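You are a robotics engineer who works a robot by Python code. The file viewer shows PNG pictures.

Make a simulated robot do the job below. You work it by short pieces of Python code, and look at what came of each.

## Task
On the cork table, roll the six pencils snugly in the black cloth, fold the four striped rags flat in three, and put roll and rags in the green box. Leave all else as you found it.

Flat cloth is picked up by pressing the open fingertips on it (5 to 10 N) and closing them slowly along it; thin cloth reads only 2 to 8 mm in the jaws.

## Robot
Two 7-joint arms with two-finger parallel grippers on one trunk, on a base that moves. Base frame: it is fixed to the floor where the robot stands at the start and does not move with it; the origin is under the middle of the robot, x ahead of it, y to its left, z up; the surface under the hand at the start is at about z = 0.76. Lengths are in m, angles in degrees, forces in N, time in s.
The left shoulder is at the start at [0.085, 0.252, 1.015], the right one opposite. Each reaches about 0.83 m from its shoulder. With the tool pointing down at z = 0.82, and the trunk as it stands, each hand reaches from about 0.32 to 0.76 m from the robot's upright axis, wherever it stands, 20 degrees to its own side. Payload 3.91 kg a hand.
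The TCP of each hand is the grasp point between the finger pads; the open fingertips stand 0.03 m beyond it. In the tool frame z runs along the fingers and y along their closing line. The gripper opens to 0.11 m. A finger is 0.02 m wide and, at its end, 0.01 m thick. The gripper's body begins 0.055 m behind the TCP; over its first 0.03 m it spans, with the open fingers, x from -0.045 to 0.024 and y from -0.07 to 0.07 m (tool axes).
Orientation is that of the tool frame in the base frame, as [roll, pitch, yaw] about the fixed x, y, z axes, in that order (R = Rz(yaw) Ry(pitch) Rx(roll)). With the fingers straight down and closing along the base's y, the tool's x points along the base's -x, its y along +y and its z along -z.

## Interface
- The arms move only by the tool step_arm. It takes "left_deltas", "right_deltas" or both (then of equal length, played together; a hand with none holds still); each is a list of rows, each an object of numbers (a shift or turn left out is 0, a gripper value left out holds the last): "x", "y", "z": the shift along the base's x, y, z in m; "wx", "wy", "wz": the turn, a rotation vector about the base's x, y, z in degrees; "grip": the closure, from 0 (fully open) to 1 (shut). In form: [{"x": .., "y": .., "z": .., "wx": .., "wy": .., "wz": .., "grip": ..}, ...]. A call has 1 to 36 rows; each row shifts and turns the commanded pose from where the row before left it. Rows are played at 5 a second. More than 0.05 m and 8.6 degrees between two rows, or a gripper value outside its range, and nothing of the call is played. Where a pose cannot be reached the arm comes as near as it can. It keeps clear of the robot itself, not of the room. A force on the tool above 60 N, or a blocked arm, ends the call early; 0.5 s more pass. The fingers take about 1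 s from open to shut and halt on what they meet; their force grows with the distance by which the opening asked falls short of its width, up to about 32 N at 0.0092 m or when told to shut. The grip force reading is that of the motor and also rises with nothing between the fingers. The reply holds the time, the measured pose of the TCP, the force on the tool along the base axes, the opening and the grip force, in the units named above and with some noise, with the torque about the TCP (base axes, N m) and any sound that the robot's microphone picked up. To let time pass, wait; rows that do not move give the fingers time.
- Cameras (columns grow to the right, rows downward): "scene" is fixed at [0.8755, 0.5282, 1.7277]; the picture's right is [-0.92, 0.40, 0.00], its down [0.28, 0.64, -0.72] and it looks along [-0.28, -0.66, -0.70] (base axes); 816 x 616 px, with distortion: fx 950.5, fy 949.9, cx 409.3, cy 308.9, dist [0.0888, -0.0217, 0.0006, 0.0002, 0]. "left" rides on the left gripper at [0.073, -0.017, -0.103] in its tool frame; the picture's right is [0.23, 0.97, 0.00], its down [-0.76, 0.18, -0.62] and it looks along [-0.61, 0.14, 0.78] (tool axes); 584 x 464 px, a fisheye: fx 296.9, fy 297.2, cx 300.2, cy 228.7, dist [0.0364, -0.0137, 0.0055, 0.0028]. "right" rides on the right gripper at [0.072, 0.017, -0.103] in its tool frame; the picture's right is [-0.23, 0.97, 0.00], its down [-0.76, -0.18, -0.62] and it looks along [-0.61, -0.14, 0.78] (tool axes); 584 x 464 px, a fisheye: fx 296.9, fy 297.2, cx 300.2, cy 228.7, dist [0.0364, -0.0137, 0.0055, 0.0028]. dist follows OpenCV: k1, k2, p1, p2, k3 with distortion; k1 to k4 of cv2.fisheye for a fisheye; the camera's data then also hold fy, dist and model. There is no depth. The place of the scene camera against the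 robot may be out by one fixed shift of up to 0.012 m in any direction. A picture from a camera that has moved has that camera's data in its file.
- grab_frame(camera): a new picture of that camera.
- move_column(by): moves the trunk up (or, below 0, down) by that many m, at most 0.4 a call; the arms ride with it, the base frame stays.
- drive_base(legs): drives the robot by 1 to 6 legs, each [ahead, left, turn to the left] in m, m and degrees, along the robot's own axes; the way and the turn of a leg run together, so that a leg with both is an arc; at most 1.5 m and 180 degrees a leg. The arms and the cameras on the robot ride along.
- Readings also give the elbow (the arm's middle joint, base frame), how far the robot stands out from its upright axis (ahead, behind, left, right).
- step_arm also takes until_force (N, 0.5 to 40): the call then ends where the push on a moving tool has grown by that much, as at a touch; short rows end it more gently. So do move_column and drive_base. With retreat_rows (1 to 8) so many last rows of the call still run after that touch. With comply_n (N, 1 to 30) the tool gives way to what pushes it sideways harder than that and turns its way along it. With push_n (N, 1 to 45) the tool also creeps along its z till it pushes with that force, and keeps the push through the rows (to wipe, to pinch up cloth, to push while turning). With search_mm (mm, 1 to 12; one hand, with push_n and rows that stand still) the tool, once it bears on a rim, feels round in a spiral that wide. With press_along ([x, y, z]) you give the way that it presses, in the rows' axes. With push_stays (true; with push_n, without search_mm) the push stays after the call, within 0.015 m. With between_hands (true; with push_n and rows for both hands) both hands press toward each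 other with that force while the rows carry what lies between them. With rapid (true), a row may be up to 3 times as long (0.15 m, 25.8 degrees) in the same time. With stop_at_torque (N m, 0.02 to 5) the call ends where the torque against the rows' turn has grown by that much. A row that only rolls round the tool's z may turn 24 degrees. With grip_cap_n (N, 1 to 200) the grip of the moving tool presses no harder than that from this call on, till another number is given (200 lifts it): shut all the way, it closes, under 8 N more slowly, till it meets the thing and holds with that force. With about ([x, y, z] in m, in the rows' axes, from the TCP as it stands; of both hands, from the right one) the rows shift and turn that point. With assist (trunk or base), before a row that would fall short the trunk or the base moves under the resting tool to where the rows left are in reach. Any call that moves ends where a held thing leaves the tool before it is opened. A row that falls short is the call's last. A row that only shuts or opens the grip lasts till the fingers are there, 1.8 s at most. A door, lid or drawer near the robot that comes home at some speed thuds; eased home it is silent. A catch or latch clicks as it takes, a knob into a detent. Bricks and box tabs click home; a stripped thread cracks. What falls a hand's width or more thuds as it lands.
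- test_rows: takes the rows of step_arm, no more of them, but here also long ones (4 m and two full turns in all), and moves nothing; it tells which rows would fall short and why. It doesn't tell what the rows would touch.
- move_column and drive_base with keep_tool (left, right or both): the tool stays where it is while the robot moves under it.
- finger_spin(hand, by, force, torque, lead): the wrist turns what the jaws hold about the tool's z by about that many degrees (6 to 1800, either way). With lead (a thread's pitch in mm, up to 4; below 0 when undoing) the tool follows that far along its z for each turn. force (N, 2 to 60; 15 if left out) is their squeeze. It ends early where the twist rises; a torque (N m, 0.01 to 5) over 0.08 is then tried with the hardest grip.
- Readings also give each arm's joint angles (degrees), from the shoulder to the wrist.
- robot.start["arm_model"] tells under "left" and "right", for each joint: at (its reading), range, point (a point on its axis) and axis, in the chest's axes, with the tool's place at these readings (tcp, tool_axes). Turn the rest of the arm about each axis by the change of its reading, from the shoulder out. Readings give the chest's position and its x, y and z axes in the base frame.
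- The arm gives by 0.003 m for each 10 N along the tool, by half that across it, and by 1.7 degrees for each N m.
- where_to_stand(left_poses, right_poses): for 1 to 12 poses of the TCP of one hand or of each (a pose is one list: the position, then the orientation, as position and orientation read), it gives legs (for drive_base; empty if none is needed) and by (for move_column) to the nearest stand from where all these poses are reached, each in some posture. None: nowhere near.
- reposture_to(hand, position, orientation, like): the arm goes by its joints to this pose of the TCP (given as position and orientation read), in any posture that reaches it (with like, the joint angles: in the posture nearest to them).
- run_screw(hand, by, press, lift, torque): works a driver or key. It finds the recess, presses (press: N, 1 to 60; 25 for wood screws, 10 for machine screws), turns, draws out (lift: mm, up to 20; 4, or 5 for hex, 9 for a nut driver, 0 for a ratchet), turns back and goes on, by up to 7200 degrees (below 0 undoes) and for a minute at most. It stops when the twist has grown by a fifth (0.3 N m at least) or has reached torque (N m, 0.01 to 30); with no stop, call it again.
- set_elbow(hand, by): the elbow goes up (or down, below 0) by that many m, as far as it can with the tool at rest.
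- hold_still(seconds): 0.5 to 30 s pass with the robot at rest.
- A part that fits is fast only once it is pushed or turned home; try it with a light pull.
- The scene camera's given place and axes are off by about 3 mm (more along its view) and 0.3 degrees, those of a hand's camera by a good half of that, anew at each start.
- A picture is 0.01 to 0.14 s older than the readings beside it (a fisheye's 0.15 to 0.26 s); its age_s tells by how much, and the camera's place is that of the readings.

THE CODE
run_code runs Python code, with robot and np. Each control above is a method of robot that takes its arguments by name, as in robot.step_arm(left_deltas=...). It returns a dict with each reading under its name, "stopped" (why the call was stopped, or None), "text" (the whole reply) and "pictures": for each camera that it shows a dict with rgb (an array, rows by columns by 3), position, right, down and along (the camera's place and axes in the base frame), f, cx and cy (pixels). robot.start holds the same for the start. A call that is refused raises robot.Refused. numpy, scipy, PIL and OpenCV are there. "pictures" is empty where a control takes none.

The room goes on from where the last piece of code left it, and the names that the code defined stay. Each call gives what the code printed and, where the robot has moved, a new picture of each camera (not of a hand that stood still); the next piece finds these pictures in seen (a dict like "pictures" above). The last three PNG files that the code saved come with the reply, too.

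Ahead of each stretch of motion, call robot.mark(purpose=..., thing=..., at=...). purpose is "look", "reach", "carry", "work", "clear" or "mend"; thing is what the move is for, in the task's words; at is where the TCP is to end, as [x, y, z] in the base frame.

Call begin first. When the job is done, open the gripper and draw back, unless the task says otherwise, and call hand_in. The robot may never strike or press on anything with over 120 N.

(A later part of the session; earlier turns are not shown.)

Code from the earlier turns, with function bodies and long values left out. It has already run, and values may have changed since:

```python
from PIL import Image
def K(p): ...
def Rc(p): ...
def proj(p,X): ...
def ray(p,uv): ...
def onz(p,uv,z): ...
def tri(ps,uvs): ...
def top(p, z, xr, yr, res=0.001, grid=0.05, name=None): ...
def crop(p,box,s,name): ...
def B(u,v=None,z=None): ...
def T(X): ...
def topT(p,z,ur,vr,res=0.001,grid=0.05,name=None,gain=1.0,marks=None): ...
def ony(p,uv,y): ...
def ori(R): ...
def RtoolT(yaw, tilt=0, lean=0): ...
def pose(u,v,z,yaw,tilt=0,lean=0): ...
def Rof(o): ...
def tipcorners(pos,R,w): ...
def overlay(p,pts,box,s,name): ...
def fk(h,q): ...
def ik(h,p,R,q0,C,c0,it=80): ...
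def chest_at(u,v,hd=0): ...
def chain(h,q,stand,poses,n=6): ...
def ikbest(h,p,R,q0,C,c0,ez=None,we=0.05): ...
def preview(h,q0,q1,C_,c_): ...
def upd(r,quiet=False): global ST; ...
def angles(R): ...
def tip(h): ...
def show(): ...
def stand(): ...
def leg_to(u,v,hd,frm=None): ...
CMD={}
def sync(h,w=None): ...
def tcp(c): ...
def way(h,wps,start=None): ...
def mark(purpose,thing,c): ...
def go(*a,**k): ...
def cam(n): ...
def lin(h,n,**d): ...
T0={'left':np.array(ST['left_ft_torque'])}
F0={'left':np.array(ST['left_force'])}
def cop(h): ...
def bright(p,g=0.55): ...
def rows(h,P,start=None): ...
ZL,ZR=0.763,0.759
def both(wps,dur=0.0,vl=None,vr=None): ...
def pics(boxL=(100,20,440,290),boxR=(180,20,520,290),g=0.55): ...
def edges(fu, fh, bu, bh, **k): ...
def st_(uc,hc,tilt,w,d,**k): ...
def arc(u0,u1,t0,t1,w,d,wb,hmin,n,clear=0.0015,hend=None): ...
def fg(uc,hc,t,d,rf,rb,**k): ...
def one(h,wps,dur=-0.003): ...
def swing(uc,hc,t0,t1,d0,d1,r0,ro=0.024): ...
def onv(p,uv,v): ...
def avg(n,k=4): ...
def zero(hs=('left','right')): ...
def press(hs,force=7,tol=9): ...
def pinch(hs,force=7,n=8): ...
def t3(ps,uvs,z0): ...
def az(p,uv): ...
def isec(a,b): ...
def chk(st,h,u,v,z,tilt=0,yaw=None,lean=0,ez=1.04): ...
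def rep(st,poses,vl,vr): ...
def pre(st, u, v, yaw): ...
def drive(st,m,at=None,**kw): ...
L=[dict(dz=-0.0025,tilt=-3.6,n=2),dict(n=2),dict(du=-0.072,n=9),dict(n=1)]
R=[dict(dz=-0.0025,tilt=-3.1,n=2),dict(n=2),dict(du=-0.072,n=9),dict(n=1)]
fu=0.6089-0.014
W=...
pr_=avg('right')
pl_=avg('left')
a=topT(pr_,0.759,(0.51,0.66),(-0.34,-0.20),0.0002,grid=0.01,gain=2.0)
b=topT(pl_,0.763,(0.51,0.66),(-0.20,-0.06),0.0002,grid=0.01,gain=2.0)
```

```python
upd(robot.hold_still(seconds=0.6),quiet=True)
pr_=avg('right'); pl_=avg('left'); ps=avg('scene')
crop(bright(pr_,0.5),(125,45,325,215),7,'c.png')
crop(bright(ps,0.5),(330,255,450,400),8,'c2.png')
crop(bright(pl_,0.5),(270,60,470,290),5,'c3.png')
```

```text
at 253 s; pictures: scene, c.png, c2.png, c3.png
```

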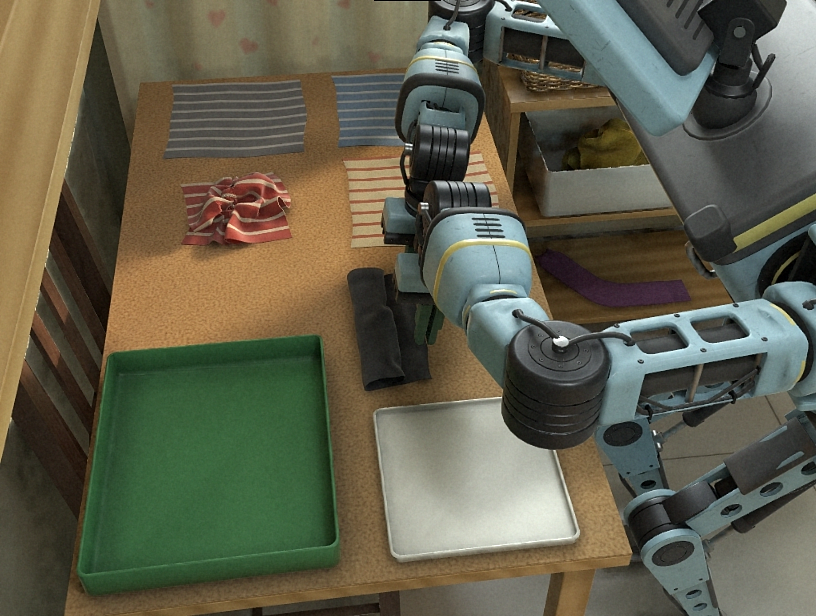

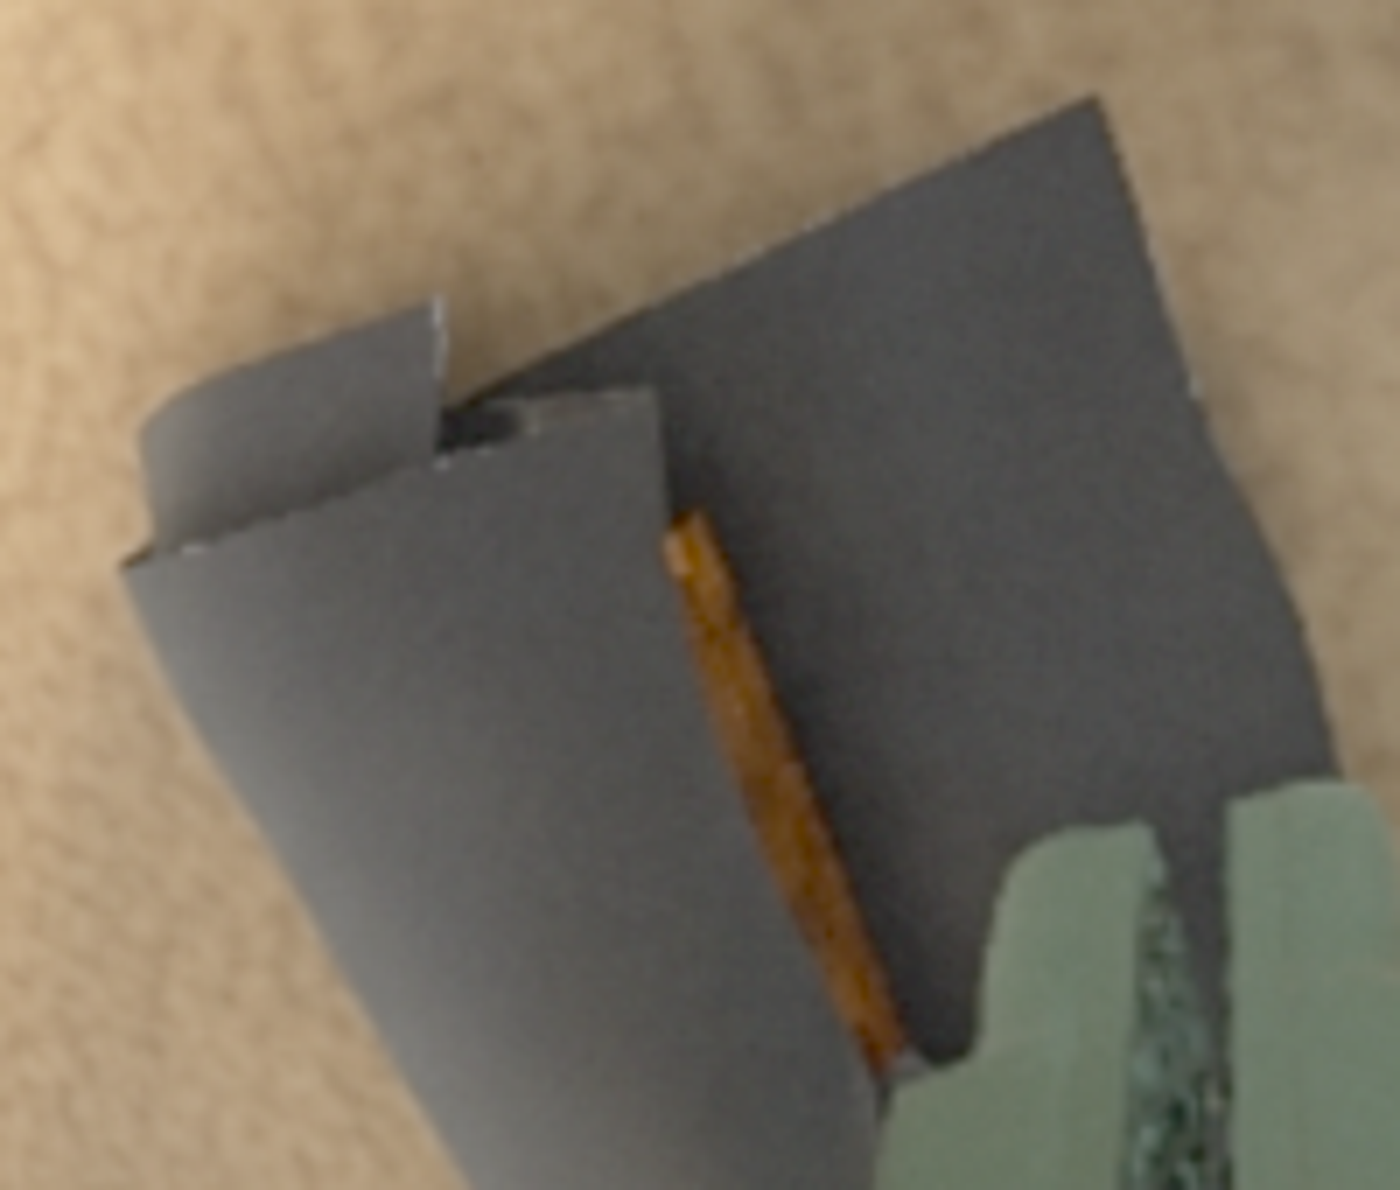

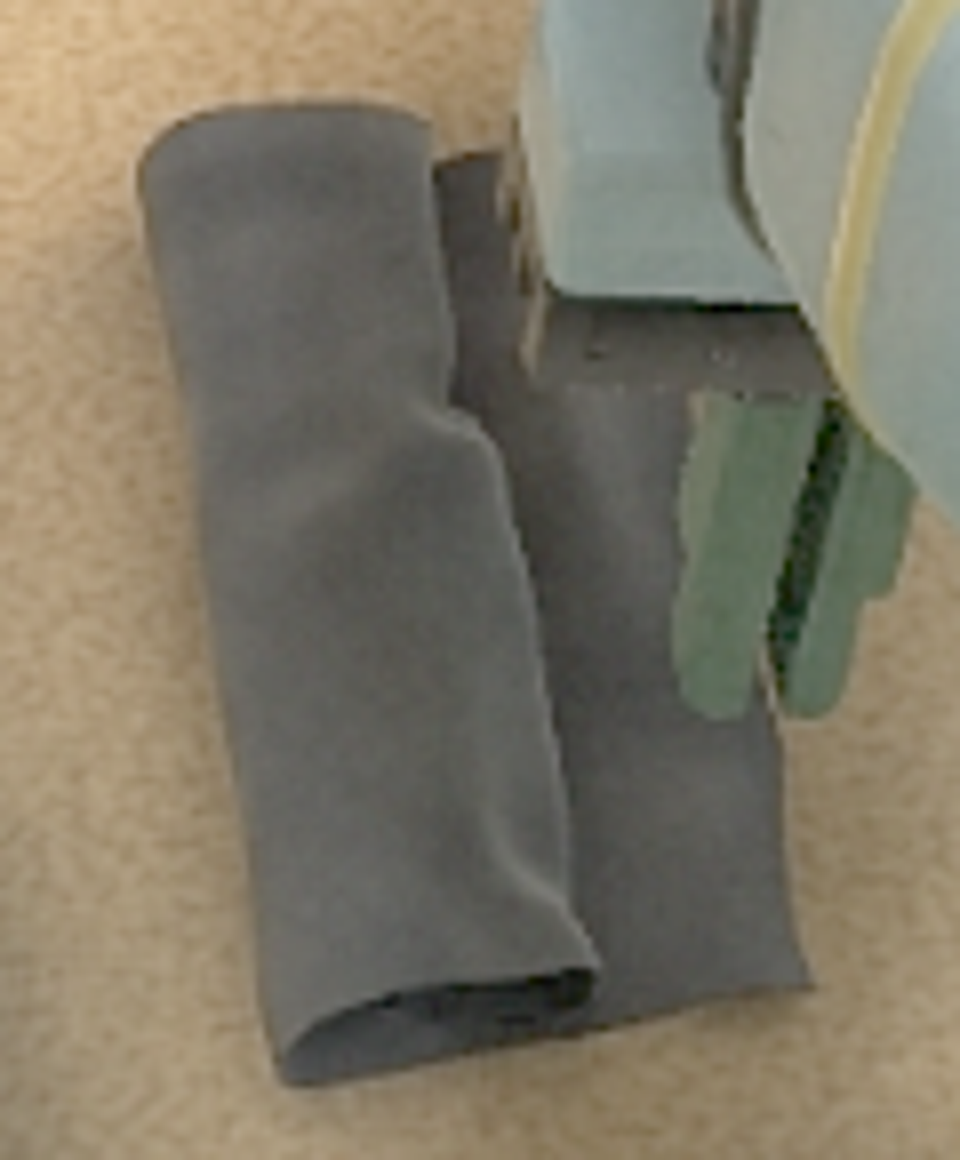

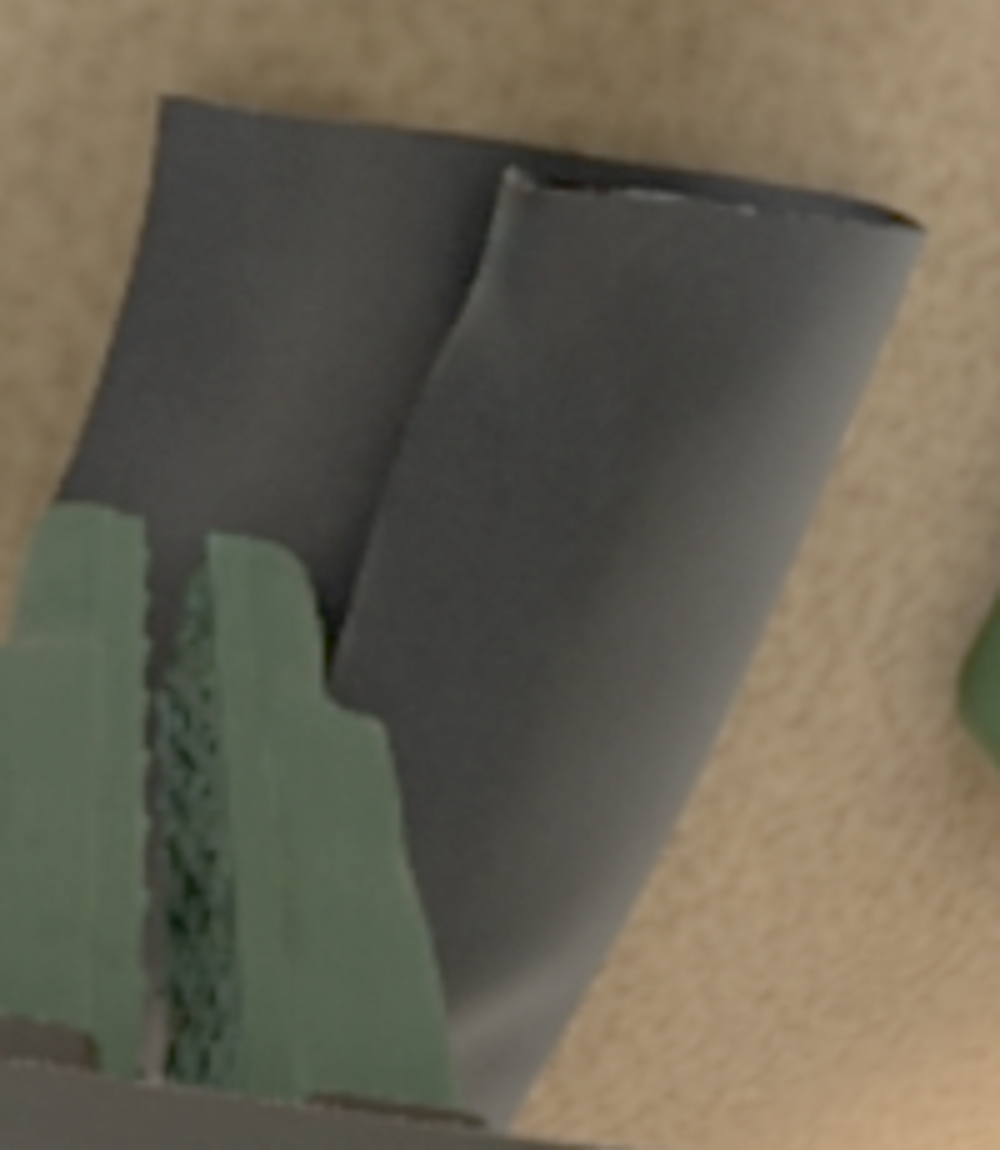

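```python
W=[dict(u=0.563,h=0.014,w=0.014,tilt=-2,n=2),dict(u=0.564,h=0.0035,w=0.015,tilt=0,n=2),dict(u=0.5725,h=0.003,w=0.032,n=4),dict(n=1)]
go(**both(W,dur=0.0005),m=('mend','black cloth'))
for h in ('left','right'): sync(h)
press(['left','right'])
pics()
```

```text
t=255.2 left tip [ 0.5727 -0.1424  0.7662] err [0.2 0.3 0.2] ang [89.9 -0.8  0.6] w 0.0320 gf 0.0 F [-0.6 -0.3  0.2] q [124  13 -94  91  88 -87 -12]
 t=255.2 right tip [ 0.5734 -0.2604  0.7618] err [ 0.4 -0.3 -0.2] ang [-90.1  -0.1   0.5] w 0.0325 gf 0.1 F [0.  0.  0.2] q [125  31 -96 103  89 -84 -17]
cop {'left': array([-18.9, -15.5]), 'right': array([-13.5,  -5.7])} [5.1, 8.3]
cop {'left': array([  1.6, -12.7]), 'right': array([-10.6,  -3.3])} [5.9, 7.6]
cop {'left': array([ -1.5, -14.7]), 'right': array([ 0.8, -9.1])}
at 259 s; pictures: scene, right, left, hands.png
```

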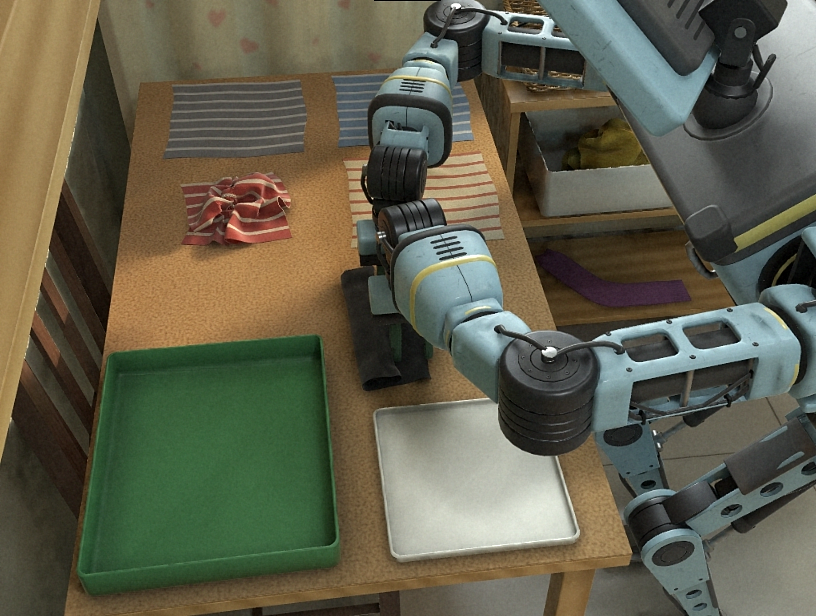

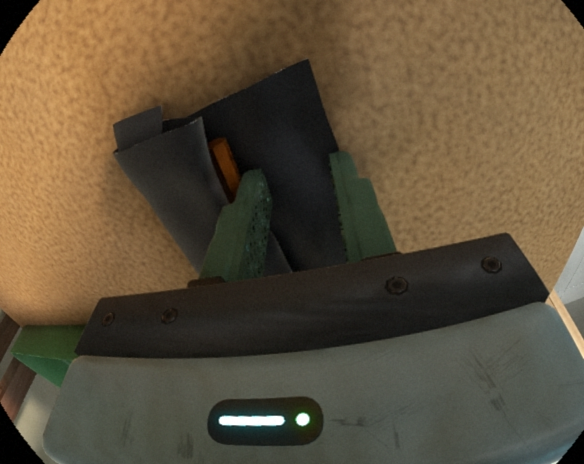

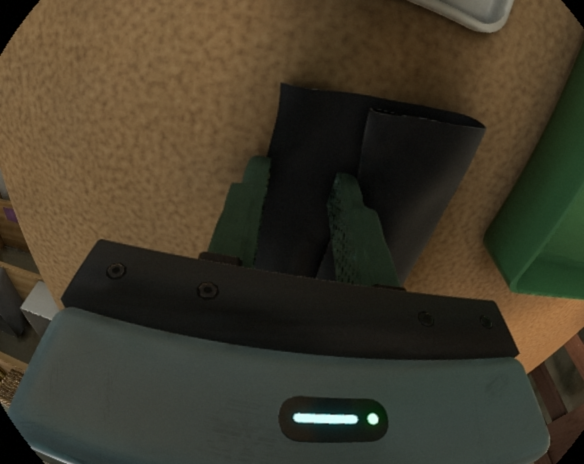

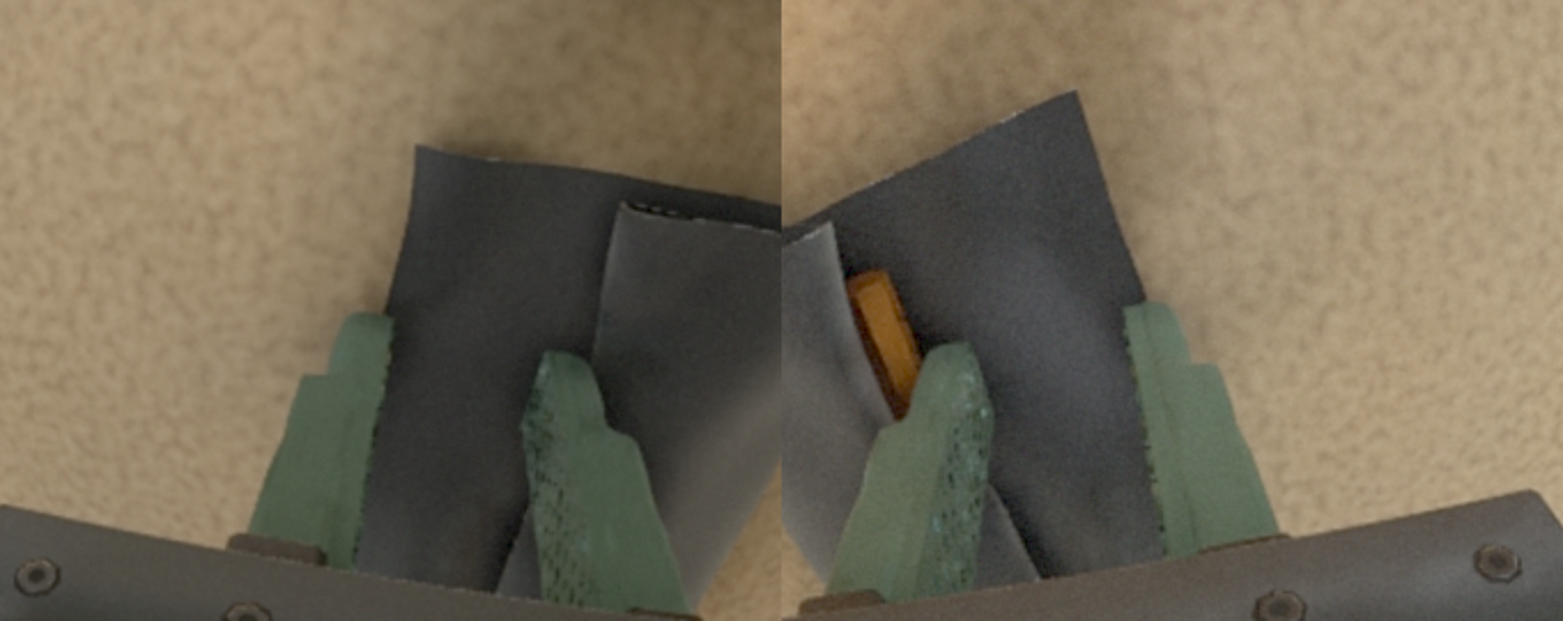

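```python
robot.mark(purpose='mend',thing='black cloth',at=[round(float(a),4) for a in tcp(CMD['left'])[0]])
pinch(['left','right'])
pics()
```

```text
t=262.6 left tip [ 0.5727 -0.1427  0.7629] err [0. 0. 0.] ang [89.7 -0.2  0.3] w 0.0073 gf 28.1 F [-0.5  0.4  7.1] q [123  13 -93  90  88 -87 -13]
 t=262.6 right tip [ 0.5732 -0.2594  0.7591] err [0. 0. 0.] ang [-89.9   0.3   0.3] w 0.0000 gf 24.7 F [-2.   1.2  8.1] q [124  31 -96 102  89 -84 -18]
at 263 s; pictures: scene, right, left, hands.png
```

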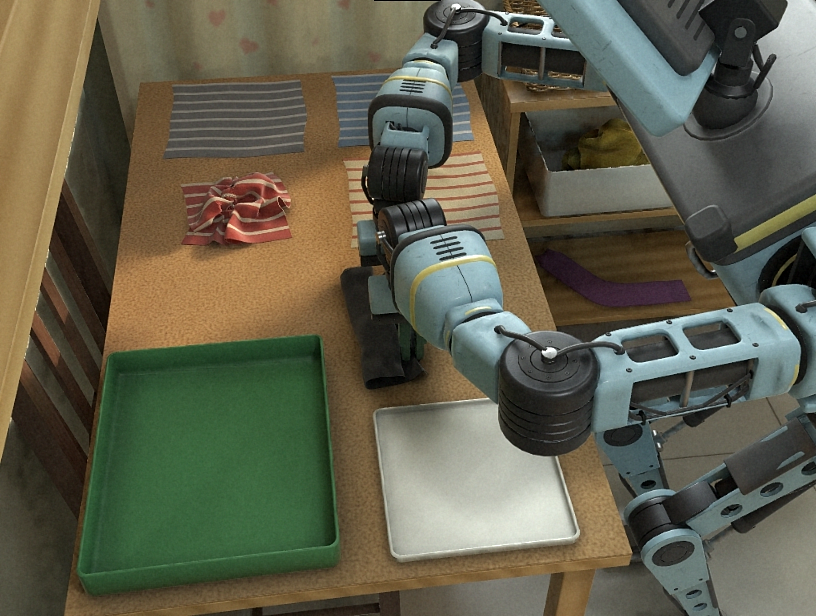

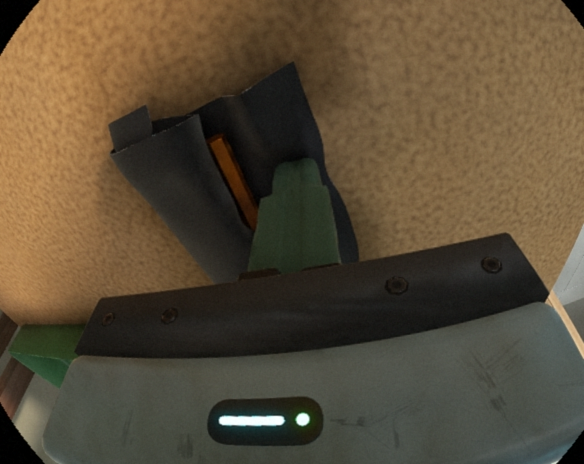

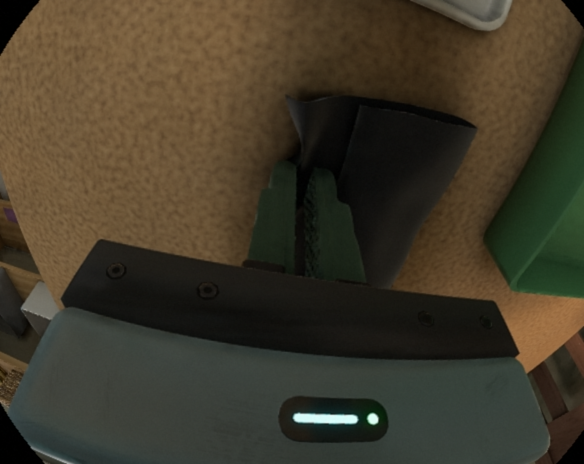

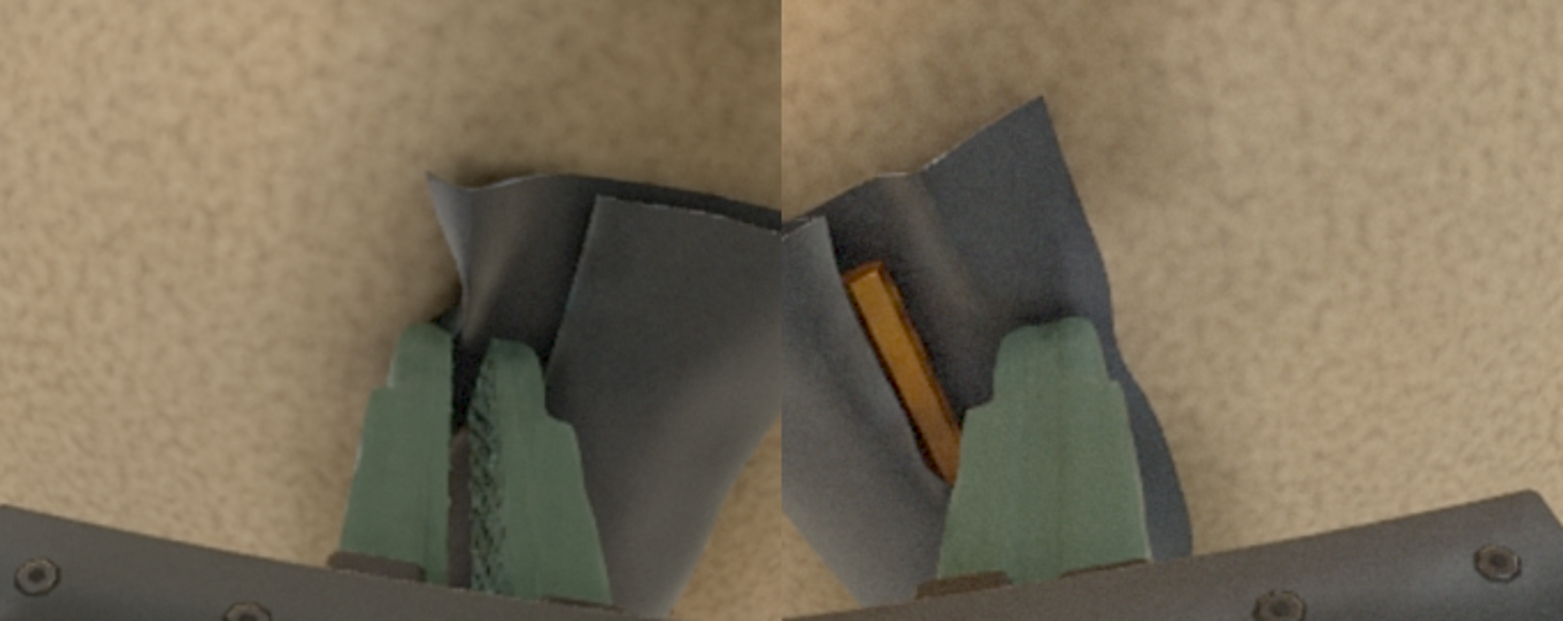

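```python
for h in ('left','right'): CMD[h][2]-=0.0022
L=[dict(z=ZL+0.004,n=2),dict(z=ZL+0.024,u=0.574,n=4),dict(n=2)]
R=[dict(z=ZR+0.010,n=2),dict(z=ZR+0.022,u=0.560,w=0.050,n=4),dict(n=2)]
go(L=L,R=R,m=('mend','black cloth'))
pics()
ps=avg('scene'); crop(bright(ps,0.5),(330,255,450,400),8,'c2.png')
```

```text
t=264.3 left tip [ 0.5743 -0.1423  0.7856] err [ 0.3  0.4 -1.4] ang [89.7 -0.1  0.4] w 0.0018 gf 10.3 F [-0.1 -0.1 -0.4] q [124  13 -91  90  90 -89 -13]
 t=264.3 right tip [ 0.56   -0.2602  0.7792] err [-0.  -0.8 -1.8] ang [-89.9   0.3   0.2] w 0.0502 gf 0.0 F [ 0.3 -0.3 -0.2] q [126  32 -94 106  90 -86 -16]
at 264 s; pictures: scene, right, left, hands.png, c2.png
```

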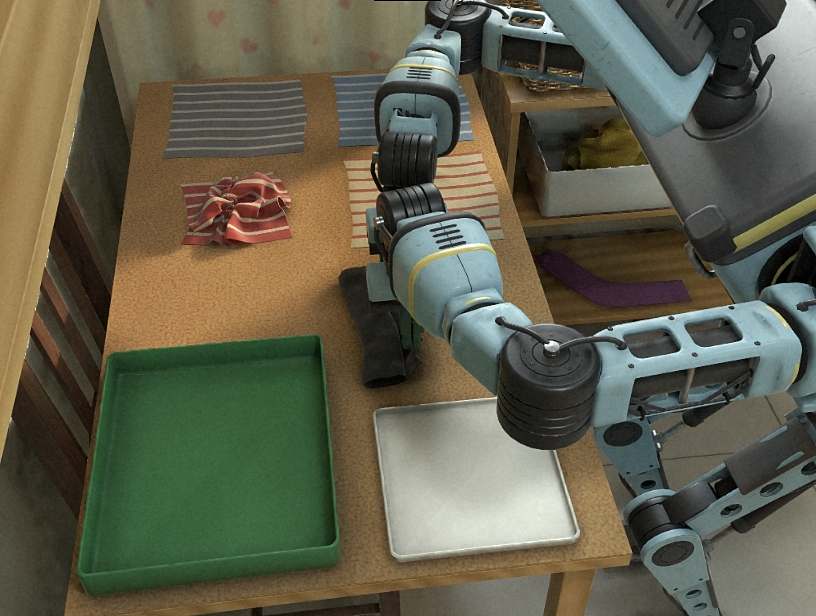

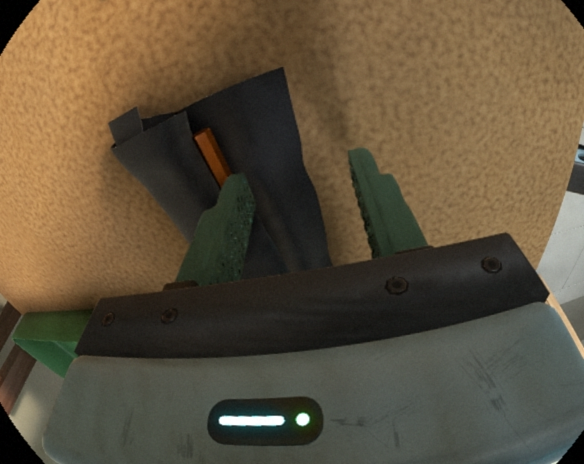

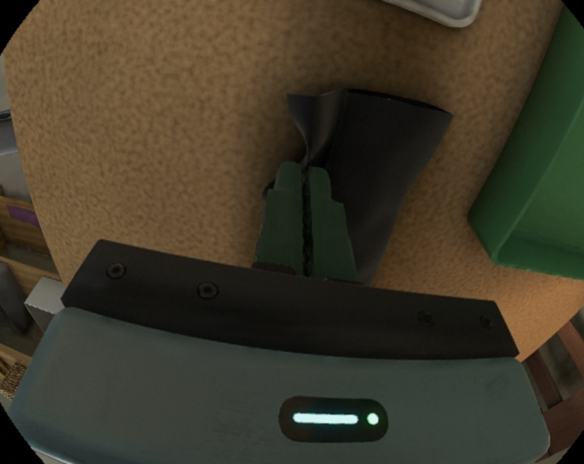

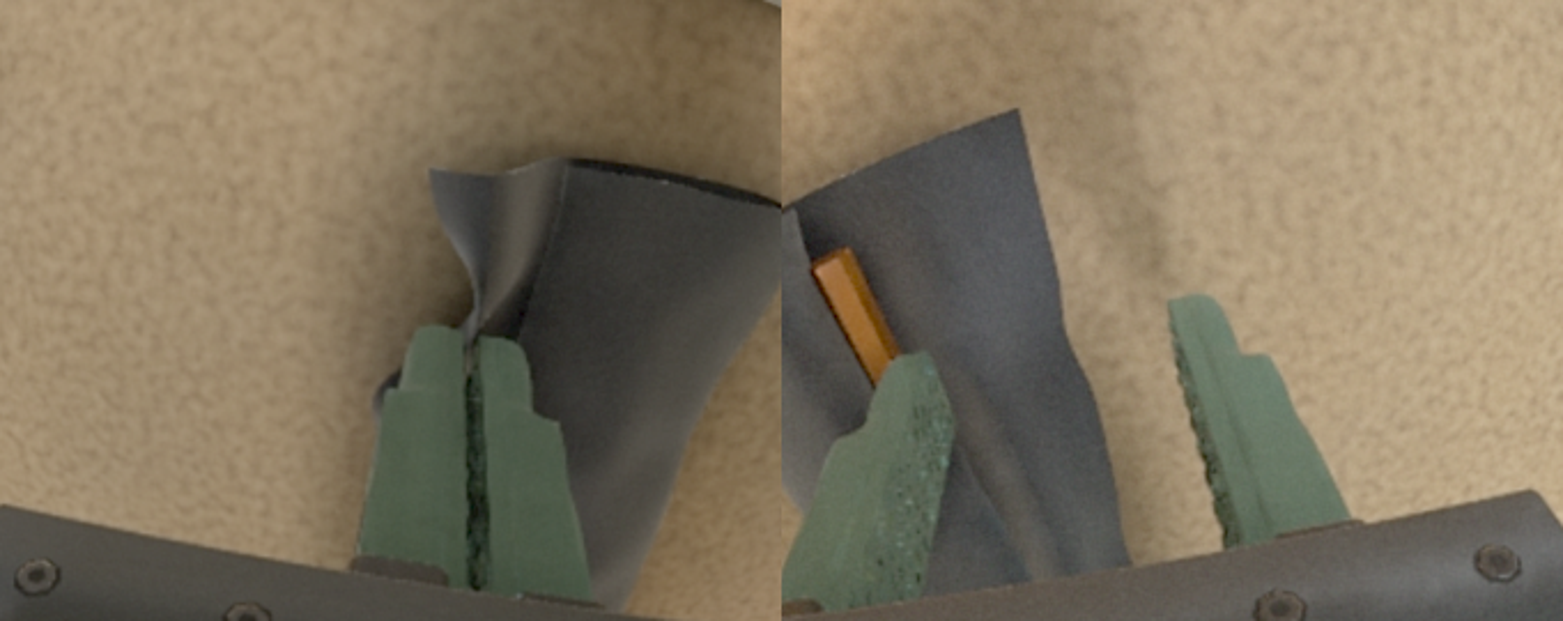

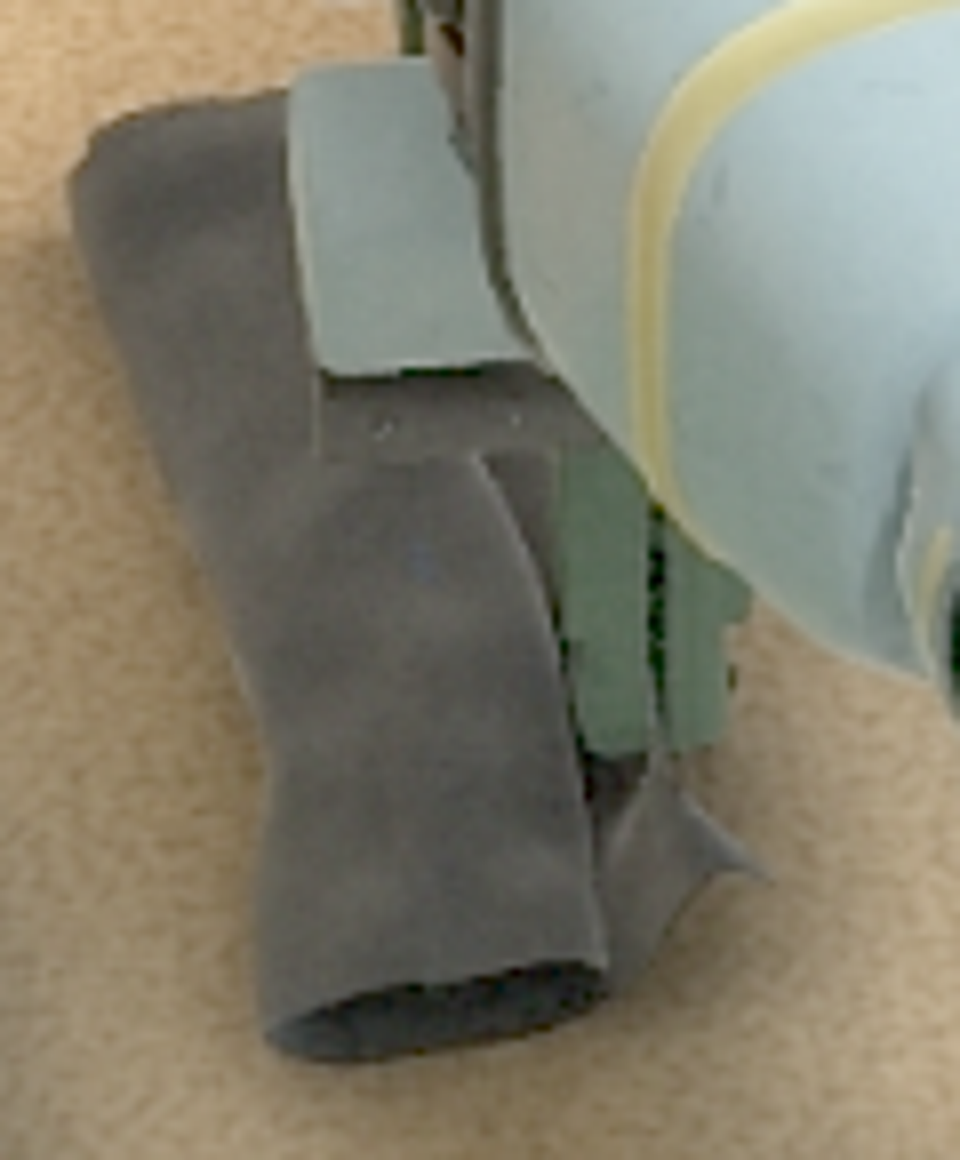

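```python
pr_=avg('right')
a=topT(pr_,0.759,(0.53,0.68),(-0.34,-0.16),0.00015,grid=0.01,gain=2.0,name='top.png')
crop(bright(pr_,0.45),(170,50,400,290),5,'c.png')
```

```text
at 264 s; pictures: top.png, c.png
```

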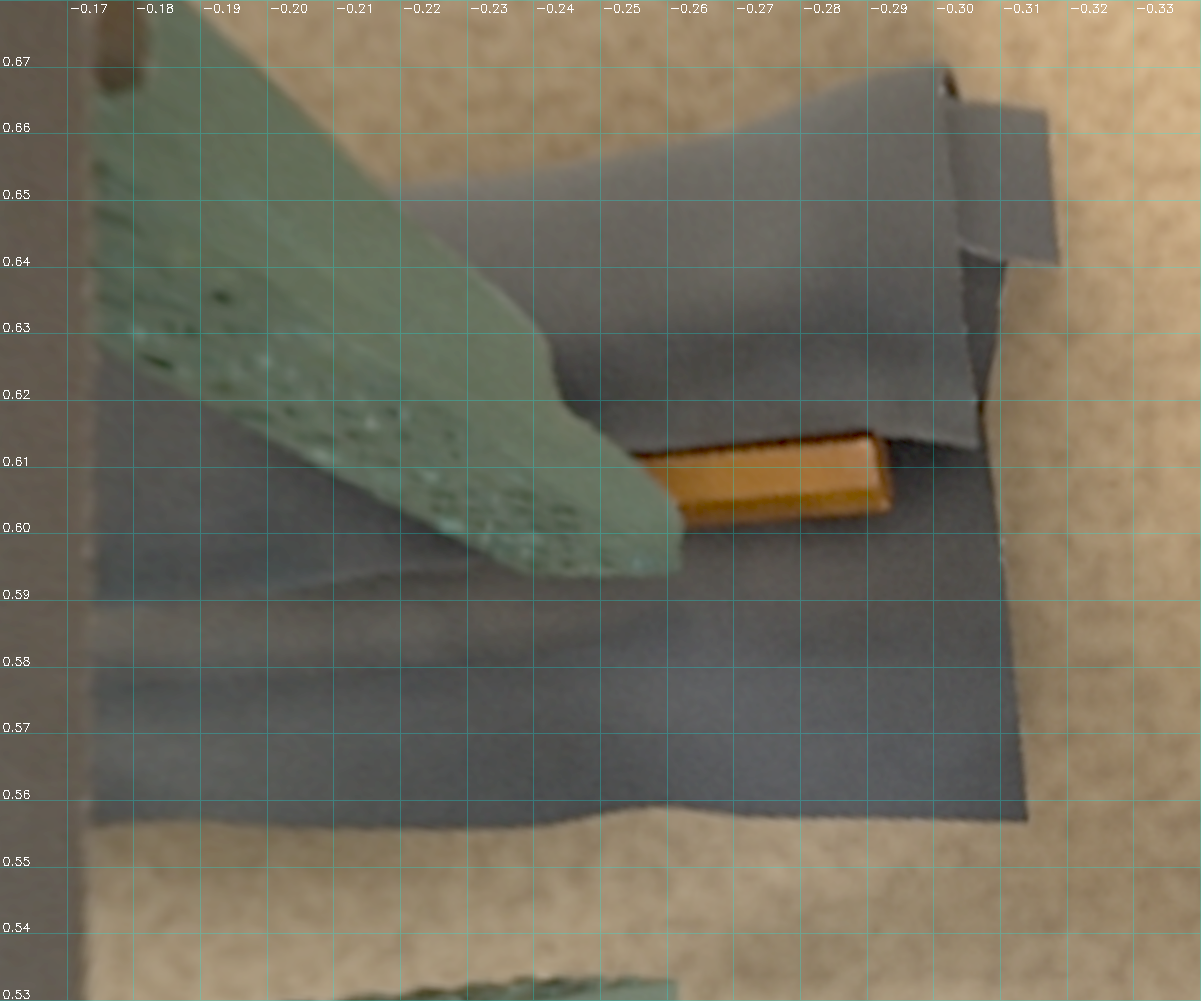

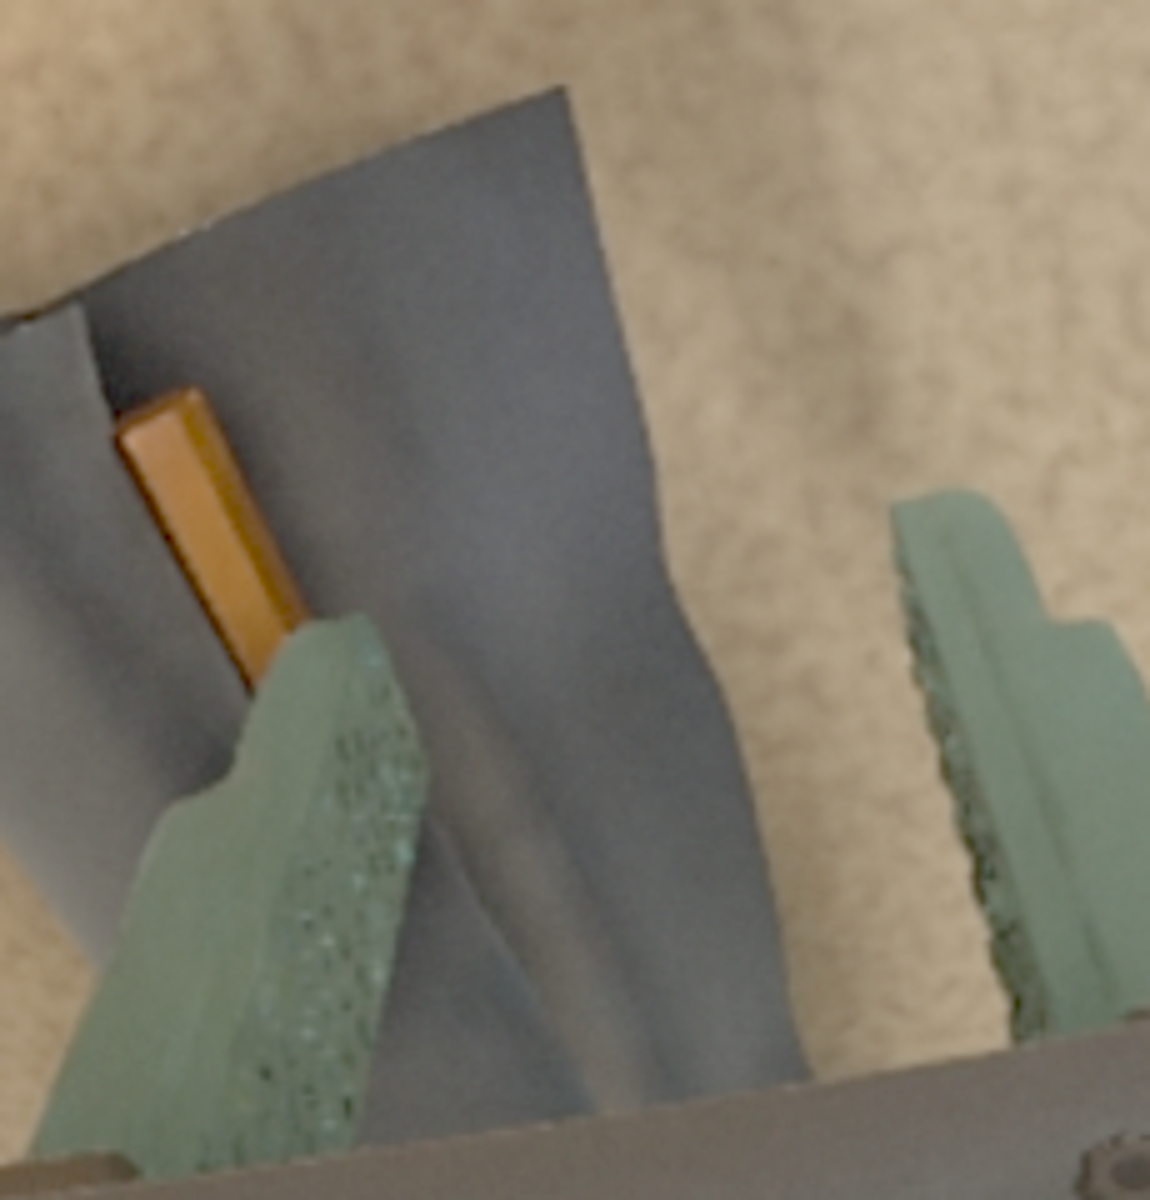

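```python
W=[edges(0.5655,0.010,0.5865,0.012,n=3),edges(0.5655,0.0005,0.5865,0.0035,n=3),edges(0.5655,0.0002,0.6045,0.0035,n=4),edges(0.5655,0.0012,0.6045,0.0014,n=2)]
go(**one('right',W,dur=0),m=('mend','black cloth'))
sync('right'); T0s,F0s=T0['right'].copy(),F0['right'].copy()
_z=zero; zero=lambda hs=None: None
press(['right']); zero=_z
pics()
```

```text
t=267.1 right tip [ 0.5847 -0.2603  0.7594] err [-0.3 -0.9 -0.9] ang [-89.8  -0.1   0.3] w 0.0393 gf 0.1 F [-1.   0.1  1.7] q [125  30 -96 100  89 -84 -20]
cop {'right': array([-14.8,  -4.7])} [6.7]
cop {'right': array([-3.6, -7.2])} [6.6]
at 270 s; pictures: scene, right, hands.png
```

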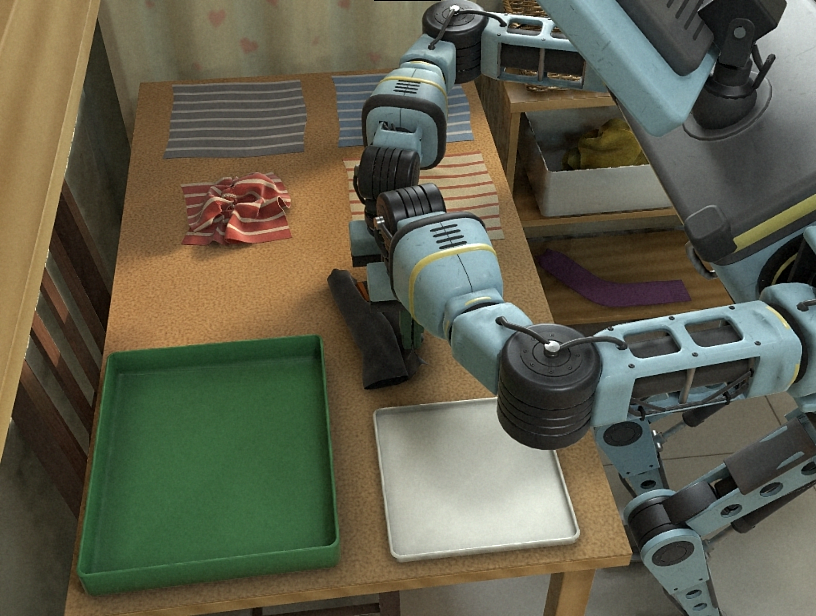

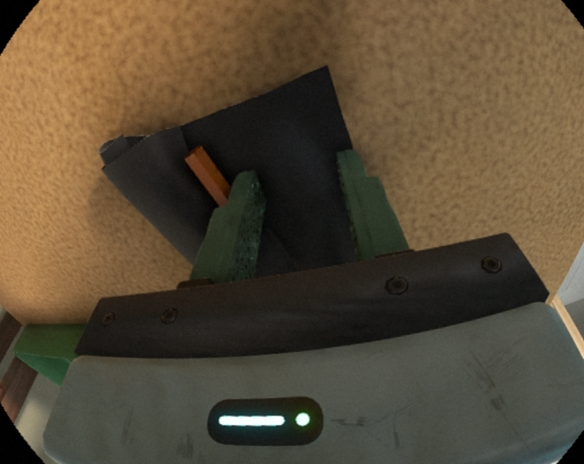

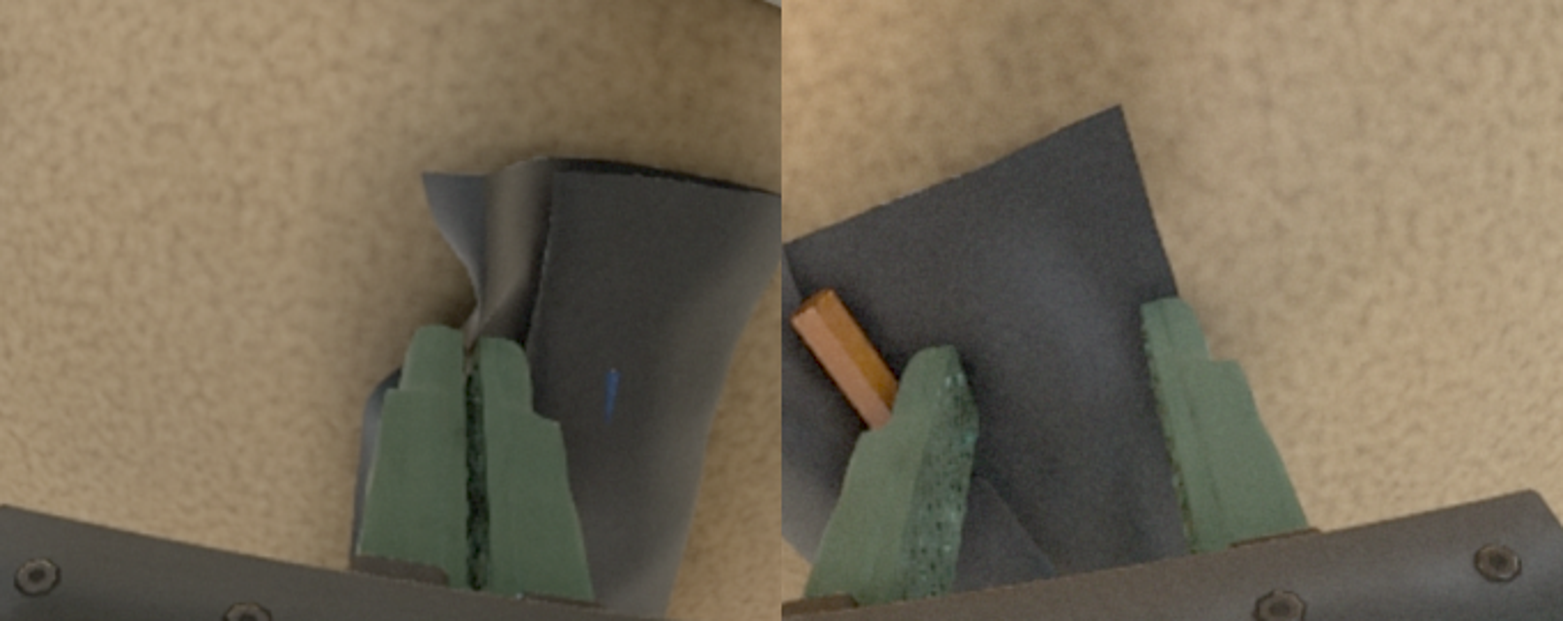

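```python
pinch(['right'],n=10)
pics()
```

```text
t=277.7 right tip [ 0.5847 -0.2592  0.7589] err [0. 0. 0.] ang [-90.    0.4   0.3] w 0.0021 gf 6.0 F [-3.1 -0.3  6.9] q [124  30 -96 100  89 -84 -20]
at 278 s; pictures: scene, right, hands.png
```

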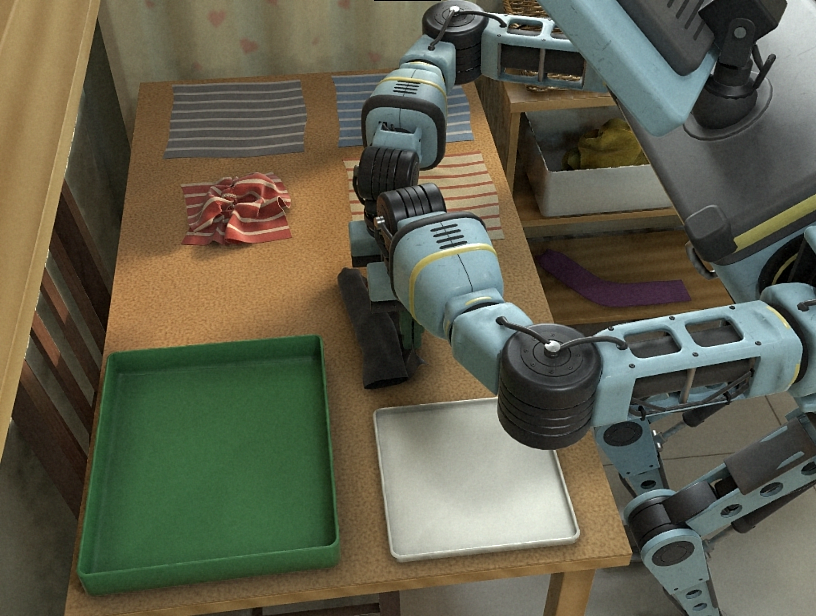

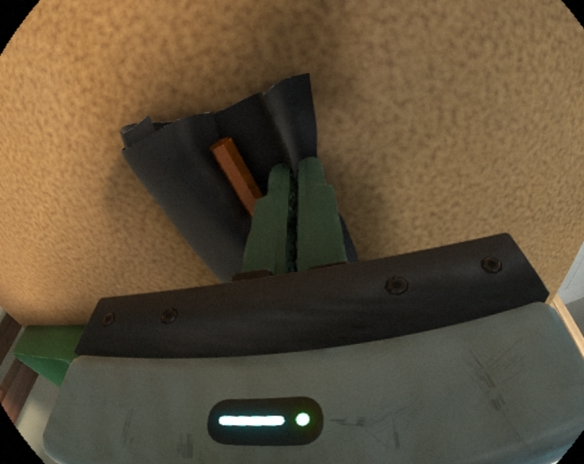

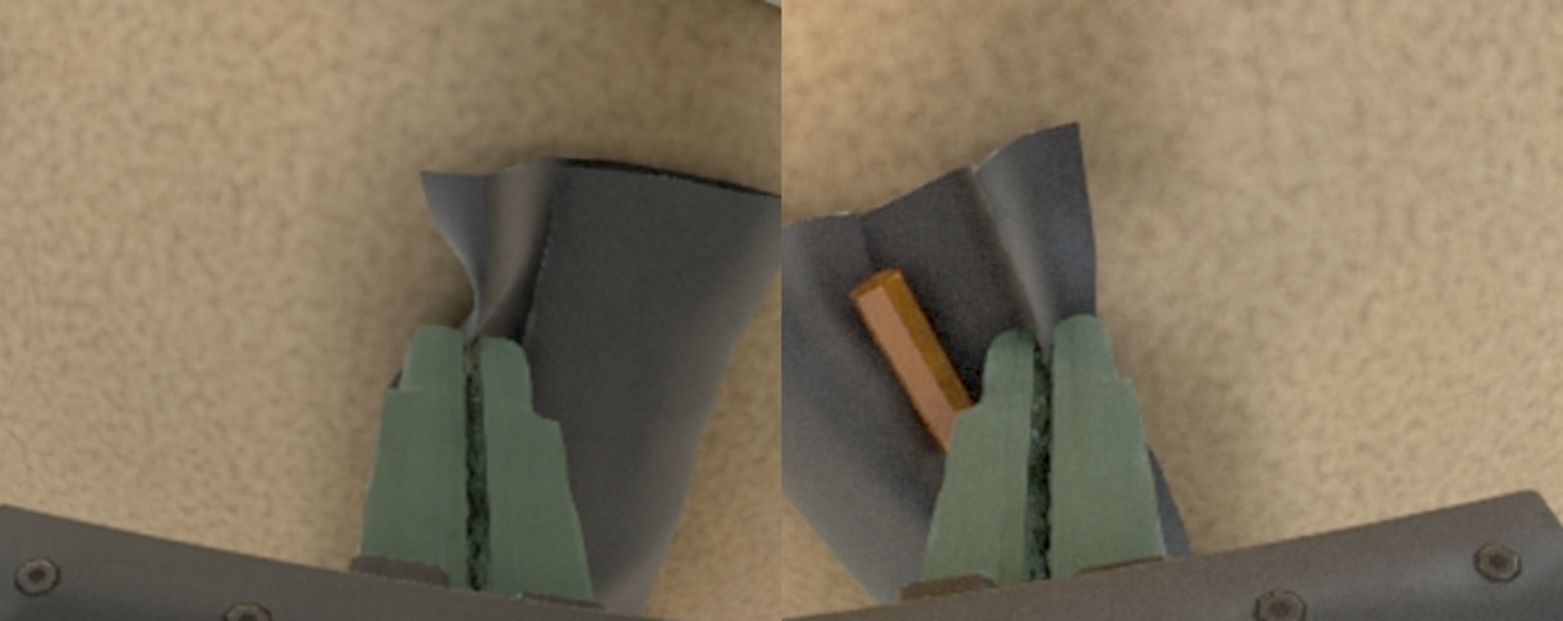

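```python
crop(bright(avg('right'),0.45),(110,60,330,290),5,'c0.png')
CMD['right'][2]-=0.0022
L=[dict(z=ZL+0.020,n=2),dict(u=0.520,z=ZL+0.024,n=6),dict(u=0.475,z=ZL+0.045,n=5),dict(u=0.470,z=ZL+0.085,n=6),dict(n=2)]
R=[dict(z=ZR+0.008,n=2),dict(u=0.530,z=ZR+0.016,n=6),dict(u=0.480,z=ZR+0.034,n=5),dict(u=0.470,z=ZR+0.072,n=6),dict(n=2)]
go(L=L,R=R,test=True)
go(L=L,R=R,m=('mend','black cloth'))
pics((150,0,490,300),(100,0,440,300))
ps=avg('scene'); crop(bright(ps,0.5),(340,240,500,400),7,'c2.png')
```

```text
every row is in reach
 t=282.0 left tip [ 0.4702 -0.1422  0.8461] err [ 0.2  0.5 -1.9] ang [89.7  0.1  0.4] w 0.0018 gf 10.6 F [-0.1 -0.  -0.6] q [129  15 -86 112  96 -94   6]
 t=282.0 right tip [ 0.4702 -0.2598  0.8296] err [ 0.2 -0.6 -1.4] ang [-90.1   0.3   0.3] w 0.0021 gf 5.5 F [ 0.1 -0.2  0. ] q [130  35 -90 124  96 -90   0]
at 283 s; pictures: scene, right, left, c0.png, hands.png, c2.png
```

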